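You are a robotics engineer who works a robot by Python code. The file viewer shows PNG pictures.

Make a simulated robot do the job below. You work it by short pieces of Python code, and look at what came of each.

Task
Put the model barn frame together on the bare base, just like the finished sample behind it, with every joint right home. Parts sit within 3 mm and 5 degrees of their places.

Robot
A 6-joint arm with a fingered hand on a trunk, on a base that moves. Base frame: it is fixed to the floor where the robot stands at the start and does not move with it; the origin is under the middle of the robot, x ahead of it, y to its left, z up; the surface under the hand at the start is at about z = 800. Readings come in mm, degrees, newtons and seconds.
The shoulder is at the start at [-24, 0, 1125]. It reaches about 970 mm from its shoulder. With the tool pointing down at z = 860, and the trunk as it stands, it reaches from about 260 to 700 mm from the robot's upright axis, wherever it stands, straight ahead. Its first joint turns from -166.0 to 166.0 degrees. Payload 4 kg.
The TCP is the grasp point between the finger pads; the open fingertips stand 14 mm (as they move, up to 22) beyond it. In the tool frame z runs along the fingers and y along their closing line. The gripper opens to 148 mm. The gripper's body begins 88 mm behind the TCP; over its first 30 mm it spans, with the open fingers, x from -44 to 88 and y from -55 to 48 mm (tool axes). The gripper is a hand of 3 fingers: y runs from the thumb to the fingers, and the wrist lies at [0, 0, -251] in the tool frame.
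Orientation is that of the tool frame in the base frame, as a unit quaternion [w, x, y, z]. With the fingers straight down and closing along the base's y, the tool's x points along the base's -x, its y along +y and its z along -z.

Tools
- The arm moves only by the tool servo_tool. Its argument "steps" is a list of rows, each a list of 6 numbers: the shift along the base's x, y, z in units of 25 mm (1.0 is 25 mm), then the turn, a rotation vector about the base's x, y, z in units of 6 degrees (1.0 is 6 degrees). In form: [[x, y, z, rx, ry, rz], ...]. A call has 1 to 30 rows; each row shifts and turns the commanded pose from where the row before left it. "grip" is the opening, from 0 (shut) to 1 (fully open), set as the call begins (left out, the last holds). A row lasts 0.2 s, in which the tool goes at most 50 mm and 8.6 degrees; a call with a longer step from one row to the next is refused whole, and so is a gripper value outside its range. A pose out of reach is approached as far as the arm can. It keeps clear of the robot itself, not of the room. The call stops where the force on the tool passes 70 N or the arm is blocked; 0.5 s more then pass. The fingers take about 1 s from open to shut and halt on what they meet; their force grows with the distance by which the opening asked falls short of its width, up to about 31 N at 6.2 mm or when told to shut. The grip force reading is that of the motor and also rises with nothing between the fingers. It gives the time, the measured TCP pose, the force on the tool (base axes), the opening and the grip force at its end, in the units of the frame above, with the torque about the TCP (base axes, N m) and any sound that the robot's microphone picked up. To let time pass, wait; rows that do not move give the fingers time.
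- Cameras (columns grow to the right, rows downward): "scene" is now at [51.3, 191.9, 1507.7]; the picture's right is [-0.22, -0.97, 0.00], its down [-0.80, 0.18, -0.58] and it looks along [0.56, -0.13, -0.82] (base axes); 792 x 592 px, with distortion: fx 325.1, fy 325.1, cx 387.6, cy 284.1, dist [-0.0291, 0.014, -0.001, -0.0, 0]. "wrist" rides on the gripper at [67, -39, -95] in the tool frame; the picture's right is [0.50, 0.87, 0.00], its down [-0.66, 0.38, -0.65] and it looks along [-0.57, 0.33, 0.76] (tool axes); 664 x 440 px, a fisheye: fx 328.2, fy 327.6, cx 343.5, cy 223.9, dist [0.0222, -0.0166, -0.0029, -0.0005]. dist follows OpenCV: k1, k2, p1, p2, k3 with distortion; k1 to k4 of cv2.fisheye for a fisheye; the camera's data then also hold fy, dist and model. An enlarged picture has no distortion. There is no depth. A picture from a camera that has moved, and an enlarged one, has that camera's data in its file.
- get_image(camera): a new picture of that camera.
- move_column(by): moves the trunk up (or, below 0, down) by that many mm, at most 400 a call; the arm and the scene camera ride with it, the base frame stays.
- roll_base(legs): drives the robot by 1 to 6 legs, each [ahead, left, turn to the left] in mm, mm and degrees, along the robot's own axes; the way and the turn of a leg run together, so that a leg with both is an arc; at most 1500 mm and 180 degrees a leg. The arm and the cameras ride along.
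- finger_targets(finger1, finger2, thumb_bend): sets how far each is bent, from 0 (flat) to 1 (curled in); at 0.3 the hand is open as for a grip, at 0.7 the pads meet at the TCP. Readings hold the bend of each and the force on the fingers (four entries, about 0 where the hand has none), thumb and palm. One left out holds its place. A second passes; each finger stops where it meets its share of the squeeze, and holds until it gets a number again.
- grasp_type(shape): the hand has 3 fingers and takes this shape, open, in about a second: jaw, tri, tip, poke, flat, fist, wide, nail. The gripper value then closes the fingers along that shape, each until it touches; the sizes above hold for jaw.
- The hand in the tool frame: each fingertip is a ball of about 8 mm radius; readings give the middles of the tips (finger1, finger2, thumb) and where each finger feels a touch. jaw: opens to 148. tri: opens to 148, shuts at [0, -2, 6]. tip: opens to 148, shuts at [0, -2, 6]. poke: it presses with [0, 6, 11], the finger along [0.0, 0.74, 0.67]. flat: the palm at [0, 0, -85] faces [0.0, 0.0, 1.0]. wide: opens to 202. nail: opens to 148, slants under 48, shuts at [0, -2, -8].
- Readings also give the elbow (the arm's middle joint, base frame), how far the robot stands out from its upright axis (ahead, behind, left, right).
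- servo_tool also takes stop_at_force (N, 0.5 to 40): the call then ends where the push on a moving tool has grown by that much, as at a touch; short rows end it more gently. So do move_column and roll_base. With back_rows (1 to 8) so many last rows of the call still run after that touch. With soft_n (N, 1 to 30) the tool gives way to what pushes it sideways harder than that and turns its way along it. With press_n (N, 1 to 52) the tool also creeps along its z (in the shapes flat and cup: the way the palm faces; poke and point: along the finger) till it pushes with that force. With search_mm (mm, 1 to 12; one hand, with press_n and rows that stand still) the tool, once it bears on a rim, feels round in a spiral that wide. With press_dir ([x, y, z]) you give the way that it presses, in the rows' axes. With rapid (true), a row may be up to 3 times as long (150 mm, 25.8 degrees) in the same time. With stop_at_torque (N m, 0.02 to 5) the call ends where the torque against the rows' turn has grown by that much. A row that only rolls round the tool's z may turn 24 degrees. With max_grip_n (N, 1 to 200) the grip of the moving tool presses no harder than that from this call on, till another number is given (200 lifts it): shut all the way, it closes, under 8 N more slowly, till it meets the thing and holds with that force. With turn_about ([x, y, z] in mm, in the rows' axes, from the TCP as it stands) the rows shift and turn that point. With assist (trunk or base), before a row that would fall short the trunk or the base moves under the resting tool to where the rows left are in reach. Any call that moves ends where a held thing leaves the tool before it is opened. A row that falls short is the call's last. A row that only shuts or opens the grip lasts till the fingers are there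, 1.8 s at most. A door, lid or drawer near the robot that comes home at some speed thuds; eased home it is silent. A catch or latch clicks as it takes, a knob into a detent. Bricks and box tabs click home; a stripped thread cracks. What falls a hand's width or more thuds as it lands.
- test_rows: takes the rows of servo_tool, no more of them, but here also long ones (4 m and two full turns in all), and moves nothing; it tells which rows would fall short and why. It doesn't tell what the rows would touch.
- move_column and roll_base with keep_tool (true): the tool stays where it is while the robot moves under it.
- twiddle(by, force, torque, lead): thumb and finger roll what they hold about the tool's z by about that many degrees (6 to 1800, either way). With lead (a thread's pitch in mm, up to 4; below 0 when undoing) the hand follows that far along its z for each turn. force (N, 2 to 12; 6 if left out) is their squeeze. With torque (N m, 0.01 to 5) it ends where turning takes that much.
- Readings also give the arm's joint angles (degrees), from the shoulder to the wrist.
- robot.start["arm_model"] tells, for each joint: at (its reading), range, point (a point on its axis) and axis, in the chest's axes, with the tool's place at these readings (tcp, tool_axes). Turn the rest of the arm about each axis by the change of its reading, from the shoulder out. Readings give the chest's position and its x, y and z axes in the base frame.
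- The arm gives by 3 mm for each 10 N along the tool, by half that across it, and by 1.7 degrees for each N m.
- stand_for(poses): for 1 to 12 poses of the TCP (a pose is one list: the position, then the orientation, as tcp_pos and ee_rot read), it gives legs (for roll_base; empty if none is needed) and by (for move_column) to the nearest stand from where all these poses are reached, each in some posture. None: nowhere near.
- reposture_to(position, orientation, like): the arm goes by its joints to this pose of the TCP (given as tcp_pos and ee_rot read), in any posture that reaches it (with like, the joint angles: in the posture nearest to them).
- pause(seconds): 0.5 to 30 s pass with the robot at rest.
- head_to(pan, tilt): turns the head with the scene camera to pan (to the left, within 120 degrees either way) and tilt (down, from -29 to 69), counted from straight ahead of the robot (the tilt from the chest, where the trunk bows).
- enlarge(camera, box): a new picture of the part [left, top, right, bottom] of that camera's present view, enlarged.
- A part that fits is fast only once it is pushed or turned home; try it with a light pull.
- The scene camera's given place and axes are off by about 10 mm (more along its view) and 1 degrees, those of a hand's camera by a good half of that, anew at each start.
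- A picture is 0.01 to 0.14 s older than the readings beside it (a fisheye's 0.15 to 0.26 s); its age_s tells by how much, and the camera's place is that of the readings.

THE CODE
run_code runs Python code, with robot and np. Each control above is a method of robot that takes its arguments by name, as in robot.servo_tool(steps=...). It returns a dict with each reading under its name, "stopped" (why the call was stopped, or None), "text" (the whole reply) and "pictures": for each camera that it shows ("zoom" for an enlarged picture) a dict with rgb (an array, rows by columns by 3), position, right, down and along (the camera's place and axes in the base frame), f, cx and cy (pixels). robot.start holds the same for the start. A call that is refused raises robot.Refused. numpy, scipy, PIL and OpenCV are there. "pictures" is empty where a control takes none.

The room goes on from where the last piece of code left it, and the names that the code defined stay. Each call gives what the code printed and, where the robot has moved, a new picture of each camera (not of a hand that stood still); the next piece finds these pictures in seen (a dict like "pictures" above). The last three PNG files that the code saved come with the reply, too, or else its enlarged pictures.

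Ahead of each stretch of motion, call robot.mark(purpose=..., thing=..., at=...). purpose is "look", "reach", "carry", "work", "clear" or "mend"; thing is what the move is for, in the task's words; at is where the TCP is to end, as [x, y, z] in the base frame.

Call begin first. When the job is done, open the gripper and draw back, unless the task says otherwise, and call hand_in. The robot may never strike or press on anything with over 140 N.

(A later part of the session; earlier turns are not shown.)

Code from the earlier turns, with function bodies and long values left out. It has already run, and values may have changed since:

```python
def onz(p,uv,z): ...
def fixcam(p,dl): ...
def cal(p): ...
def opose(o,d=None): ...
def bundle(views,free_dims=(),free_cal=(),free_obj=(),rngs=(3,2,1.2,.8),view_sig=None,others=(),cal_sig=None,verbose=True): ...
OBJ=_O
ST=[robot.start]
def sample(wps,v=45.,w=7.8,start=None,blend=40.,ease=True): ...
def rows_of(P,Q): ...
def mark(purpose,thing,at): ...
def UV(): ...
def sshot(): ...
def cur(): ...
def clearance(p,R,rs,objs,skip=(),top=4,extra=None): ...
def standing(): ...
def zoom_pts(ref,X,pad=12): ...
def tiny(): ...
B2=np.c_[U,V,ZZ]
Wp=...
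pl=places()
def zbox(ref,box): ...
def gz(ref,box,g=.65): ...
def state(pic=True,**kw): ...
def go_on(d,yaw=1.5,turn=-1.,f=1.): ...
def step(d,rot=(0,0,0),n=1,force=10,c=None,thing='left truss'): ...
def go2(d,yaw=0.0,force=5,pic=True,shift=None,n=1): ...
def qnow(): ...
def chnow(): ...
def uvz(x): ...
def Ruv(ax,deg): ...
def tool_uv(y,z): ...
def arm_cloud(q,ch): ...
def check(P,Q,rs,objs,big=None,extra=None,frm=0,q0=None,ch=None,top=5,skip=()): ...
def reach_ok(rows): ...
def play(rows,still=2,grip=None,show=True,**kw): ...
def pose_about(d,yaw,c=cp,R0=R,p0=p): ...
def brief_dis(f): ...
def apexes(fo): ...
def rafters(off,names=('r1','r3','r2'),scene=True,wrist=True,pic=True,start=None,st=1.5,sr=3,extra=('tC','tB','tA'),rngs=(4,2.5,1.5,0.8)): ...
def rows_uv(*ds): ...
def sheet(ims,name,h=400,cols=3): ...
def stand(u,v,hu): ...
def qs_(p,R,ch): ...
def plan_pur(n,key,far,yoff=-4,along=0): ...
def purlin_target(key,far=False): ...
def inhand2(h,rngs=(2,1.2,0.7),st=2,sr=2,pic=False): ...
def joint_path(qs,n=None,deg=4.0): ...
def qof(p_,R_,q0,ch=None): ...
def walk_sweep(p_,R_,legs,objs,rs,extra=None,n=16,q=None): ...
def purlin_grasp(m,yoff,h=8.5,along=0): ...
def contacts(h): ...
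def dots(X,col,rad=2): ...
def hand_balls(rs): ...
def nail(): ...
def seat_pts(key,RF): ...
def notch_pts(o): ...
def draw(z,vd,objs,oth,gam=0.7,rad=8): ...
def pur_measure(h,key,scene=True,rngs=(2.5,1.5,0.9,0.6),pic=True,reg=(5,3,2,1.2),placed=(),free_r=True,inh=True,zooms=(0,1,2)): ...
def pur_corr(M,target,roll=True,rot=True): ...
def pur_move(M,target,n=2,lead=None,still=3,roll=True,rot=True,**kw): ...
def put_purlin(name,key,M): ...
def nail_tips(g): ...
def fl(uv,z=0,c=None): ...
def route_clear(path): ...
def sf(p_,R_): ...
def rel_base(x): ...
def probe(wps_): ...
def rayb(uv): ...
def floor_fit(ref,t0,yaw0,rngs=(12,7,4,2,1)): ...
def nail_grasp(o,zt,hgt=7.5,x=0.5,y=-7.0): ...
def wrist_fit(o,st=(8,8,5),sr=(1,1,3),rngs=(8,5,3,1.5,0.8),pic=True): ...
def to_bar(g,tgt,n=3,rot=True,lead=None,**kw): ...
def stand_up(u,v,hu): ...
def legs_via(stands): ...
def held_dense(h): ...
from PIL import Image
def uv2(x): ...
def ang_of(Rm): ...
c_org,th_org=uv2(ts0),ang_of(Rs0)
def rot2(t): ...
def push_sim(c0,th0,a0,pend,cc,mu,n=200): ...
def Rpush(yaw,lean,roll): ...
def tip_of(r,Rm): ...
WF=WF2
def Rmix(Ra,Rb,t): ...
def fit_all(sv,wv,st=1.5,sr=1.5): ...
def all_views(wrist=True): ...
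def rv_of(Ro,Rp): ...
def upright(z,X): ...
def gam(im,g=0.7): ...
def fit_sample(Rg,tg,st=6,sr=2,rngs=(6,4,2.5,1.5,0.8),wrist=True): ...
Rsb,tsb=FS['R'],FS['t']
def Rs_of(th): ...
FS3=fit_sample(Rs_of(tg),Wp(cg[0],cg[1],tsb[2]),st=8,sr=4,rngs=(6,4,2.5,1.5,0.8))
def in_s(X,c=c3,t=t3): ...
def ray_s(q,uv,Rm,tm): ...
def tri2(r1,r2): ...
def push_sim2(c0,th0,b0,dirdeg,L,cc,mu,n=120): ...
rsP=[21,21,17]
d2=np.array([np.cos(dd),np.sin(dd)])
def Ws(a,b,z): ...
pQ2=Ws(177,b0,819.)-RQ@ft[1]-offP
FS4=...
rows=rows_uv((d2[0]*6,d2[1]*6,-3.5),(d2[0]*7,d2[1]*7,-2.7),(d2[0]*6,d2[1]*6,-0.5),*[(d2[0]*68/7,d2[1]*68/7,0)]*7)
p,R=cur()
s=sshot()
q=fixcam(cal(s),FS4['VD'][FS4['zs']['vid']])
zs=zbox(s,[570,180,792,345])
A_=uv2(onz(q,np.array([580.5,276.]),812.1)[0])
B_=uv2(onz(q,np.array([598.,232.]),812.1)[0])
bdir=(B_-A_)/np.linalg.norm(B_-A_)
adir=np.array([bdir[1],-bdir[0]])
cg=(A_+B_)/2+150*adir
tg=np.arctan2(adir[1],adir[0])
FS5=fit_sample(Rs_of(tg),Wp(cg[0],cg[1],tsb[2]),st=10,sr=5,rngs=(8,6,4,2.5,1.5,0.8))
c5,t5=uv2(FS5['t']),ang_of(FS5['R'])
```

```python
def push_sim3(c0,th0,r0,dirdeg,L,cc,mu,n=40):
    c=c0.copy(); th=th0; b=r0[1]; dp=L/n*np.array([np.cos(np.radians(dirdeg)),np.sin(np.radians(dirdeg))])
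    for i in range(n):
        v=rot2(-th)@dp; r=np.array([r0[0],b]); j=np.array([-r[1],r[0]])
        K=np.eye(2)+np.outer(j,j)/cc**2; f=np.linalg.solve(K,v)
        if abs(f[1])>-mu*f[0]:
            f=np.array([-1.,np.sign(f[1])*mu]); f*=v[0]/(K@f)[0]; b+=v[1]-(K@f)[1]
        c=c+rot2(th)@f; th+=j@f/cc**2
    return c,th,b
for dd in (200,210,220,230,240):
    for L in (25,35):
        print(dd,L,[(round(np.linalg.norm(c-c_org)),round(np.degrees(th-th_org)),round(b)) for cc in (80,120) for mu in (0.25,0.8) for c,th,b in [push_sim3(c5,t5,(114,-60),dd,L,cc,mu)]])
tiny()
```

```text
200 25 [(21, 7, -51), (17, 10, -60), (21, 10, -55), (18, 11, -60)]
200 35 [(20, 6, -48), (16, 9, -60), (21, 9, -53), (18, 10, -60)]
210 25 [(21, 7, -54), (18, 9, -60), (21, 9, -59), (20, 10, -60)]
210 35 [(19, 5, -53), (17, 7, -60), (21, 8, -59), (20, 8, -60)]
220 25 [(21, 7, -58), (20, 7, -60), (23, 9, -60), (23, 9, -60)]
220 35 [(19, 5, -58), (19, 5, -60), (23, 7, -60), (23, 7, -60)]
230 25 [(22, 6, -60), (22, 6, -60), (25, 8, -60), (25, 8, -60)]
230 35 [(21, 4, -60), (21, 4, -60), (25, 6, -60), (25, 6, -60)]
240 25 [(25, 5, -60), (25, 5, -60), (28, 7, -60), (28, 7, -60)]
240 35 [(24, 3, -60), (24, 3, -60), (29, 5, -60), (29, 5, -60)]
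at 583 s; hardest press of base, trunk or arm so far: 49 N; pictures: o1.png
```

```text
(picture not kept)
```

```python
d3=np.array([np.cos(np.radians(211)),np.sin(np.radians(211))])
rows=rows_uv((0,0,4.5),(d3[0]*6,d3[1]*6,3),*[(d3[0]*11,d3[1]*11,0)]*2)
mark('mend','finished sample',p+B2@np.r_[d3*28,2])
if reach_ok(rows): play(rows,still=1,stop_at_force=18)
print({k:ST[0].get(k) for k in ('stopped','fingertips','touch','finger forces','force')})
p,R=cur()
cg,tg,_=push_sim3(c5,t5,(114,-60),211,28,100,0.5)
FS6=fit_sample(Rs_of(tg),Wp(cg[0],cg[1],tsb[2]),st=10,sr=5,rngs=(8,6,4,2.5,1.5,0.8))
c6,t6=uv2(FS6['t']),ang_of(FS6['R'])
for t in ST[0]['fingertips']: print(in_s(p+FS6['off']+R@np.array(t),c6,t6))
print(clearance(p+FS6['off'],R,rsP,FS6['Sm'],top=6))
```

```text
test_rows: every row is in reach
fingertips at the last pose, as now be
  STOPPED stopped in row 4: the held thing left the tool; the commanded pose is now the measured one
  at [815.3 239.1 836.9] F [2.  0.4 1. ] ff [0.1, 0.0, 0.0, 0.1, 2.2, 0.0] q [49. 65. 63. 70. 49. 54.]
{'stopped': 'stopped in row 4: the held thing left the tool; the commanded pose is now the measured one', 'fingertips': [[18.7, 9.5, 6.5], [-18.4, 9.5, 5.2], [-0.4, -18.0, 6.5]], 'touch': [None, None, [-5.0, -25.6, 10.2]], 'finger forces': [0.1, 0.0, 0.0, 0.1, 2.2, 0.0], 'force': [1.8, 1.0, 1.0]}
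sample [659.  221.8] 32.7  from its first place [ 12.2 -19.2] 10.5
hand offset by the wrist camera [-4.1 -4.  -2.8] [-2.91 -2.    3.07  0.03 -0.2  -0.21]
[150.2 -57.3 825.7]
[126.5 -85.6 821.1]
[121.2 -60.8 842.1]
[('SplateF', (-6.3, 'thm')), ('SpostFL', (-0.9, 'thm')), ('Sbase', (-0.6, 'f2tip')), ('StieL', (6.8, 'thm')), ('table', (10.8, 'f2tip')), ('SrafterL', (15.2, 'thp'))]
at 584 s; hardest press of base, trunk or arm so far: 49 N; pictures: scene, wrist, o1.png
```

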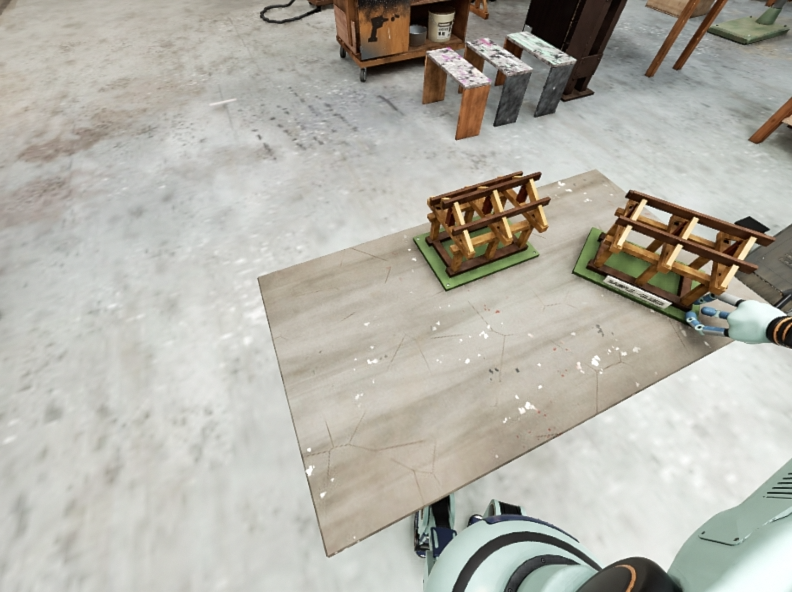

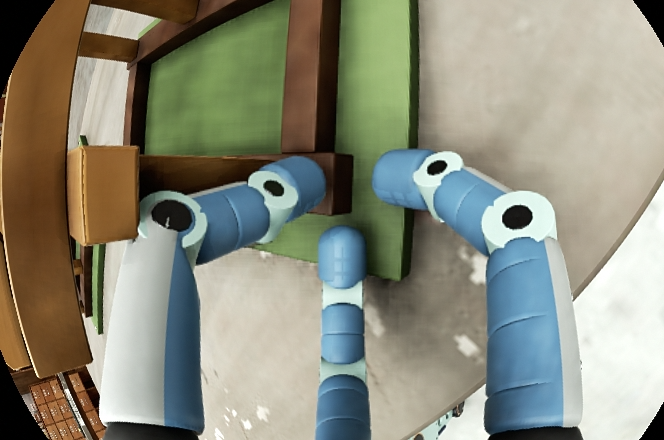

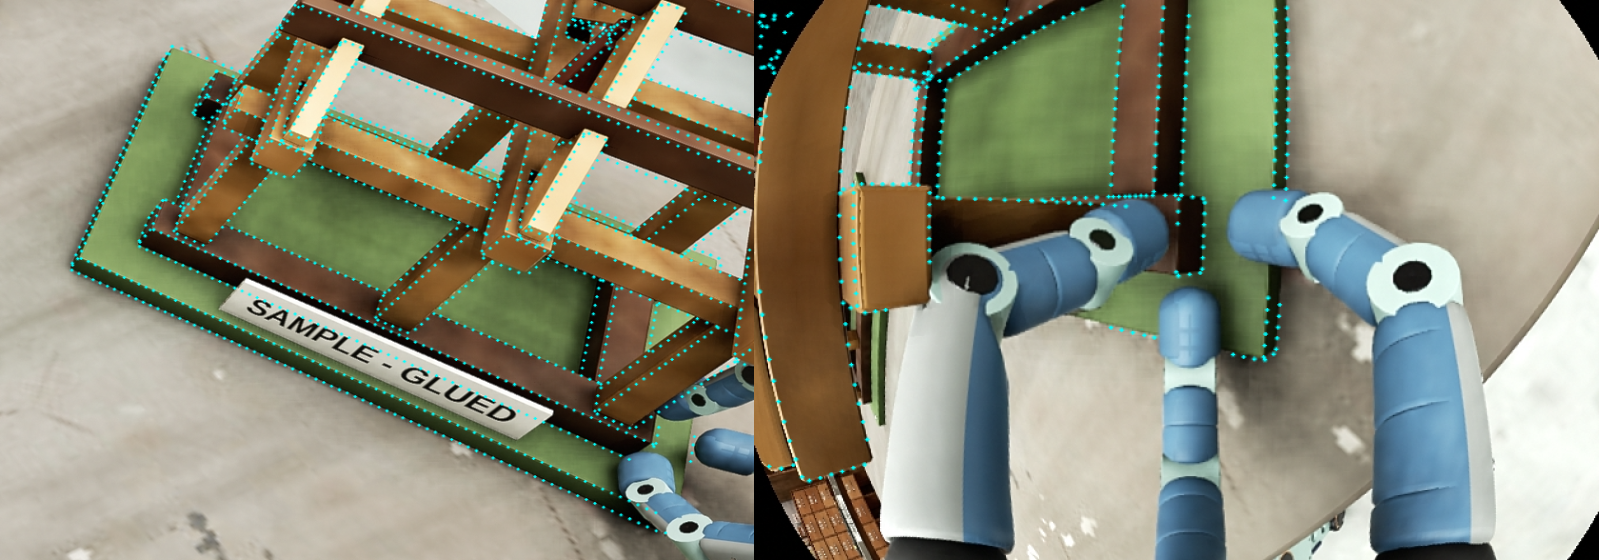

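```python
S1=FS6['Sm']; offP=FS6['off']
def Ws(a,b,z): X=c6+rot2(t6)@np.array([a,b]); return Wp(X[0],X[1],z)
p,R=cur(); a_,b_,z_=in_s(p+offP,c6,t6); print(a_,b_,z_)
wA=[(Ws(a_+30,b_-10,z_+3)-offP,R),(Ws(a_+62,b_-62,z_+25)-offP,R)]
PA,QA=sample(wA,v=24,w=5,start=(p,R),blend=20); rA=rows_of(PA,QA)
print([round(min(d[1][0] for d in clearance(x+offP,Rm,rsP,S1,top=3) if d[0]!='table')) for x,Rm in zip(PA,QA.as_matrix())])
cA=check(PA+offP,QA,rsP,S1,big=S1,frm=2)
wB=[(Ws(a_+55,b_-170,z_+120)-offP,R)]
PB,QB=sample(wB,v=30,w=5,start=(PA[-1],R),blend=20); rB=rows_of(PB,QB)
cB=check(PB+offP,QB,lambda f:min(82,21+f*120),S1+WF,big=S1,q0=cA['qs'][-1])
print(clearance(PA[-1]+offP,R,82,S1,top=3), uvz(PB[-1]).round(0))
print(reach_ok(rA+rB)); tiny()
```

```text
135.3 -71.0 834.1
[-6, -3, 3, 19, 40, 54, 60]
n 7 ikerr 0.00 q end [56. 59. 73. 70. 53. 46.] min [49. 59. 64. 70. 49. 46.] max [56. 65. 73. 71. 53. 53.] maxstep 3.7
 hand [('Sbase', (3.4, 'f2tip', 2)), ('SplateF', (13.1, 'thm', 2)), ('table', (14.4, 'f2tip', 2)), ('StieL', (24.4, 'thm', 2)), ('SpostFL', (25.5, 'thd', 2))]
 arm [('SpurlinF', (152.4, 2))]
n 8 ikerr 0.00 q end [63. 39. 99. 71. 55. 38.] min [56. 39. 73. 70. 53. 38.] max [63. 59. 99. 72. 55. 46.] maxstep 5.3
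 hand [('table', (35.7, 'f2tip', 0)), ('StieL', (45.9, 'thtip', 2)), ('SrafterL', (51.5, 'thtip', 3)), ('Sbase', (60.8, 'thtip', 0)), ('SplateF', (62.2, 'thd', 1))]
 arm [('SpurlinF', (218.9, 0))]
[('table', (6.6, 'f2tip')), ('StieL', (23.2, 'thtip')), ('SplateF', (23.5, 'thtip'))] [953. 126. 957.]
 test_rows: every row is in reach
fingertips at the last pose, as now be
True
at 584 s; hardest press of base, trunk or arm so far: 49 N; pictures: scene, wrist, o1.png
```

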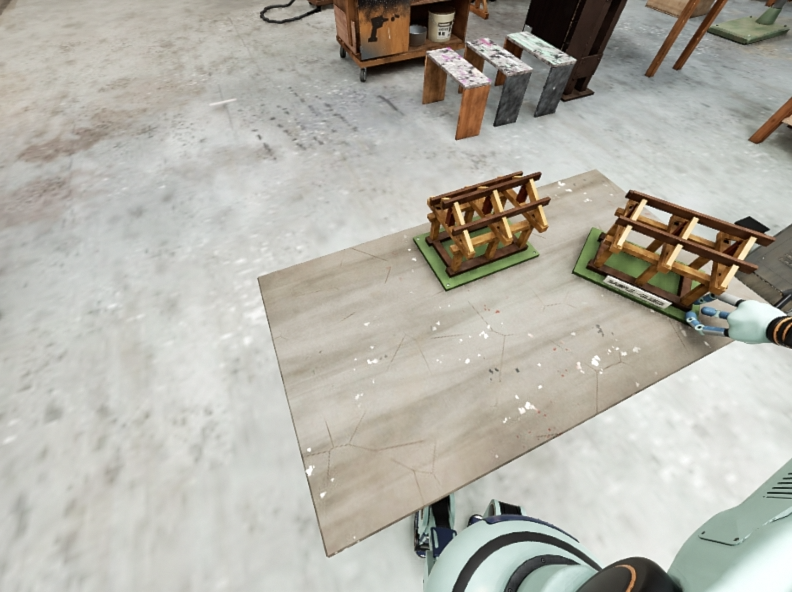

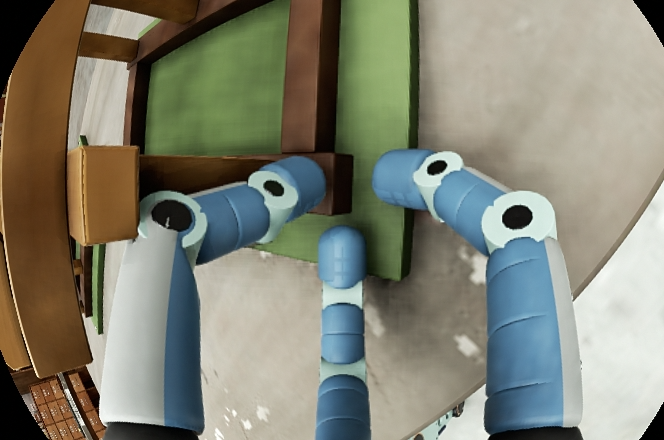

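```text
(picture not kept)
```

```python
wA=[(Ws(a_+30,b_-10,z_+12)-offP,R),(Ws(a_+62,b_-62,z_+34)-offP,R)]
PA,QA=sample(wA,v=24,w=5,start=(p,R),blend=20); rA=rows_of(PA,QA)
print([round(min(d[1][0] for d in clearance(x+offP,Rm,rsP,S1,top=3) if d[0]!='table')) for x,Rm in zip(PA,QA.as_matrix())])
PB,QB=sample(wB,v=30,w=5,start=(PA[-1],R),blend=20); rB=rows_of(PB,QB)
if reach_ok(rA+rB):
    mark('clear','finished sample',PB[-1])
    play(rA,still=0)
    if ST[0]['stopped'] is None: play(rB,still=1,grip=1.0)
print({k:ST[0].get(k) for k in ('stopped','grip_width','fingertips','force')})
FS7=fit_sample(FS6['R'],FS6['t'],st=5,sr=3,rngs=(6,4,2.5,1.5,0.8))
```

```text
[-6, -4, 10, 25, 45, 59, 66]
 test_rows: every row is in reach
fingertips at the last pose, as now be
  at [897.9 219.  872.5] F [ 0.6 -0.2 -0.6] ff [0.0, 0.0, 0.0, 0.1, 0.0, 0.1] q [56. 58. 73. 70. 53. 48.]
  at [951.4 127.  959.1] F [ 0.3 -0.5  0.9] ff [0.0, 0.1, 0.0, 0.0, 0.0, 0.0] q [63. 39. 98. 70. 56. 39.]
{'stopped': None, 'grip_width': 146.5, 'fingertips': [[70.6, 41.1, 5.9], [-70.5, 41.0, 6.3], [0.3, -82.2, 6.0]], 'force': [0.4, -0.4, 0.9]}
sample [659.6 222.7] 32.6  from its first place [ 12.8 -18.3] 10.4
hand offset by the wrist camera [-2.  -1.5 -5.4] [ 0.96 -2.84  3.46  0.07 -0.1  -0.2 ]
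at 588 s; hardest press of base, trunk or arm so far: 49 N; pictures: scene, wrist, o1.png
```

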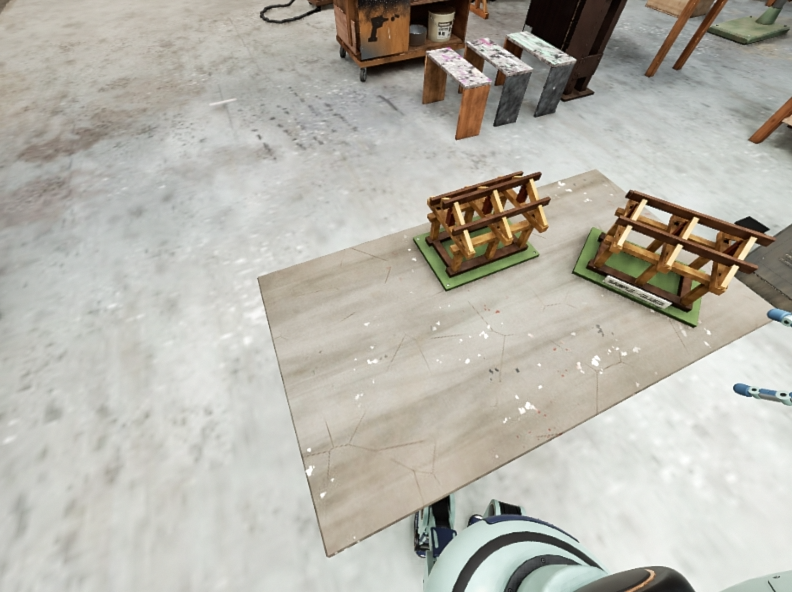

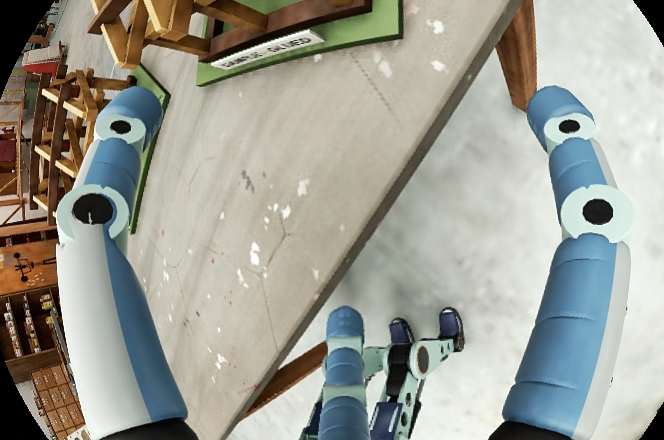

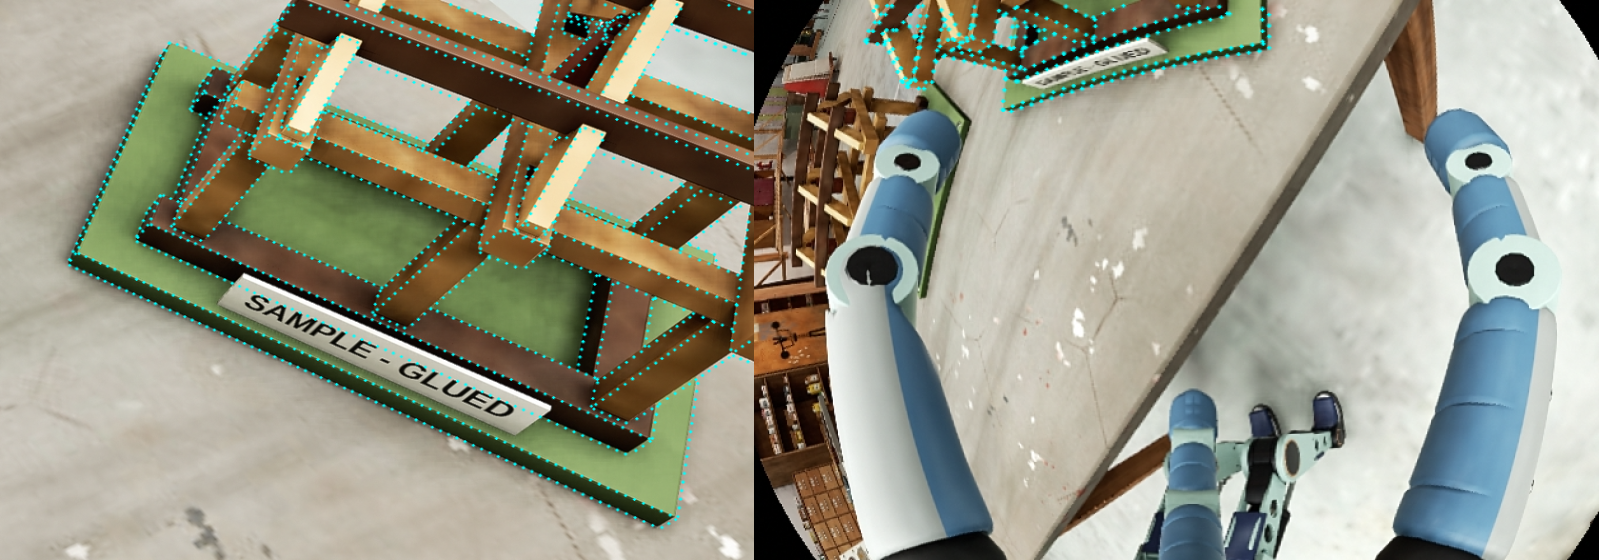

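```python
def heights(base,parts,s,lab):
    pts=[o['t']+o['R']@np.array(k) for o in parts if o['kind']=='purlin' for k in ((135,10,0),(-135,10,0))]
    Rb,tb=opose(base); pts+=[tb+Rb@np.array((x,y,0.)) for x in (-100,100) for y in (-150,150)]
    z=zoom_pts(s,pts,6)
    oth=parts+[base]
    b=dict(base)
    r=bundle([(z,[base])],rngs=(6,4,2.5,1.5,0.8),view_sig=(5,0.3),others=oth,verbose=False)
    q=fixcam(cal(z),r['VD'][z['vid']])
    fo=[]
    for o in parts:
        if o['kind'] in ('purlin','rafter','tie','plate'):
            o=dict(o); o['R']=o['R'].copy(); o['t']=o['t'].copy(); o['t0']=o['t'].copy(); o['c']=[0,0,0]
            o['prior']=(o['R'].copy(),o['t'].copy(),np.array([.3,.3,3.]),np.full(3,0.3)); fo.append(o)
    oth2=fo+[o for o in parts if o['kind'] in ('post','king')]+[base]
    r=bundle([(z,[base]),(z,[base]),(z,[base]),(z,fo)],free_obj=fo,rngs=(3,1.5,0.8),view_sig=(5,0.3),others=oth2,verbose=False,VD0=r['VD'])
    print(lab,{o['name']:round(float((o['t']-o['t0'])[2]),1) for o in fo})
    return z
s=sshot()
mine=[dict(name=k,kind=OBJ[k]['kind'],R=pl[OBJ[k]['key']]['R'],t=pl[OBJ[k]['key']]['t']) for k in standing()]
for o in mine: o['name']=OBJ[o['name']]['key']
Sm=FS7['Sm']
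zA=heights(OBJ['base'],mine,s,'barn  ')
zB=heights([o for o in Sm if o['name']=='Sbase'][0],[o for o in Sm if o['name']!='Sbase'],s,'sample')
Image.fromarray(zA['rgb']).resize((1188,int(zA['rgb'].shape[0]*1188/zA['rgb'].shape[1])),Image.LANCZOS).save('o1.png')
Image.fromarray(zB['rgb']).resize((1188,int(zB['rgb'].shape[0]*1188/zB['rgb'].shape[1])),Image.LANCZOS).save('o2.png')
```

```text
barn   {'tieR': 1.4, 'plateF': 0.9, 'plateN': 0.5, 'tieM': 1.1, 'tieL': 1.2, 'purlinN': 1.8, 'purlinF': 1.8, 'rafterL': 1.7, 'rafterR': 2.0, 'rafterM': 2.0, 'purlinC': 1.9}
sample {'SplateF': 1.5, 'SpurlinF': 3.0, 'SplateN': 0.9, 'SpurlinN': 3.1, 'SpurlinC': 3.1, 'StieR': 2.0, 'SrafterR': 3.0, 'StieM': 1.9, 'SrafterM': 2.9, 'StieL': 1.8, 'SrafterL': 2.8}
at 588 s; hardest press of base, trunk or arm so far: 49 N; pictures: o1.png, o2.png
```

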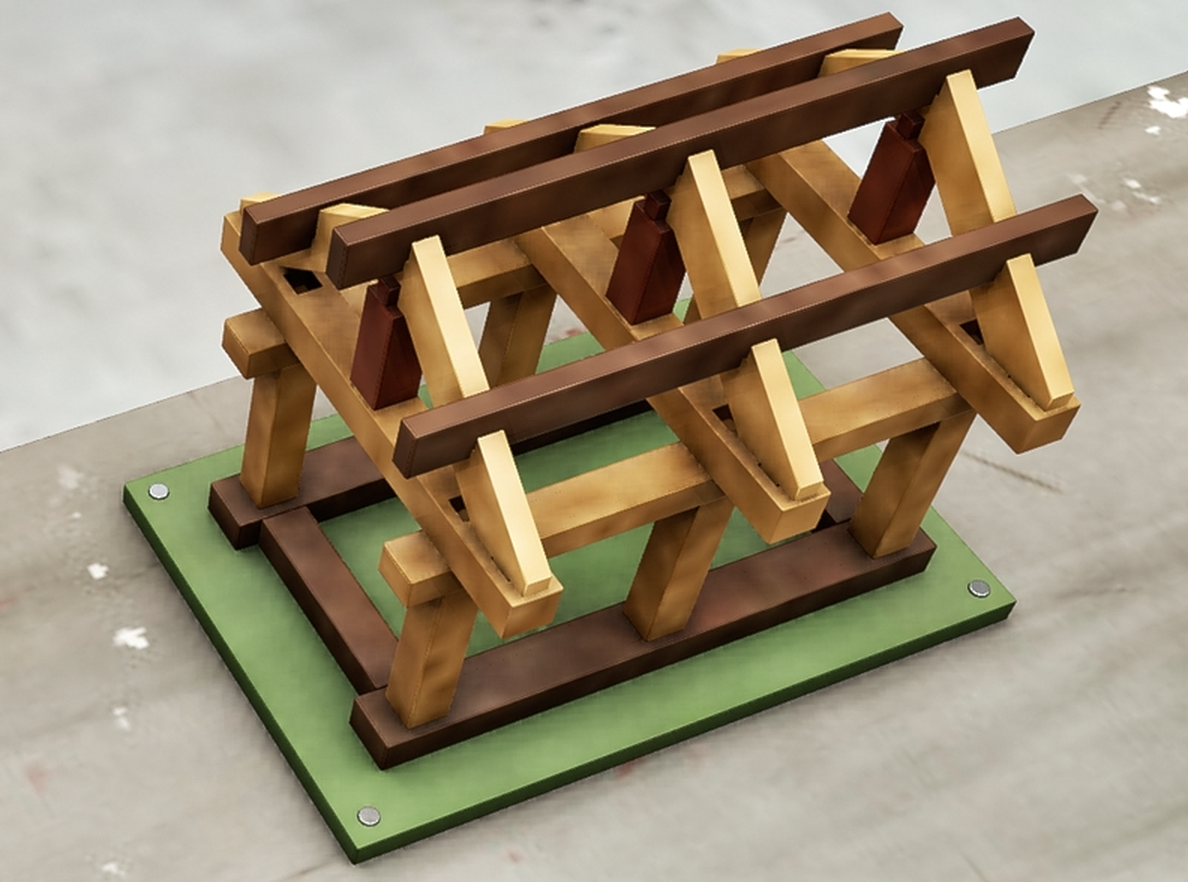

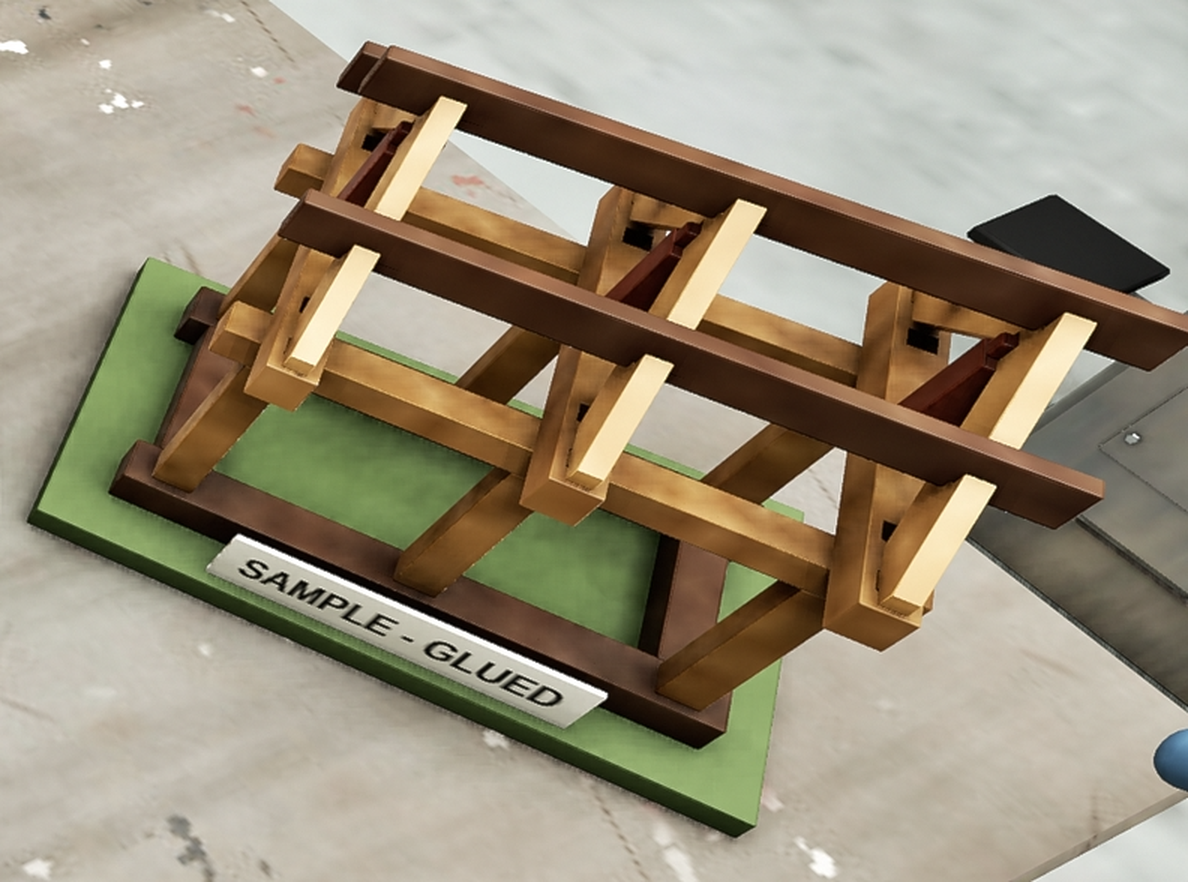

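Request:
hand_in()

```text
Handed in.
```

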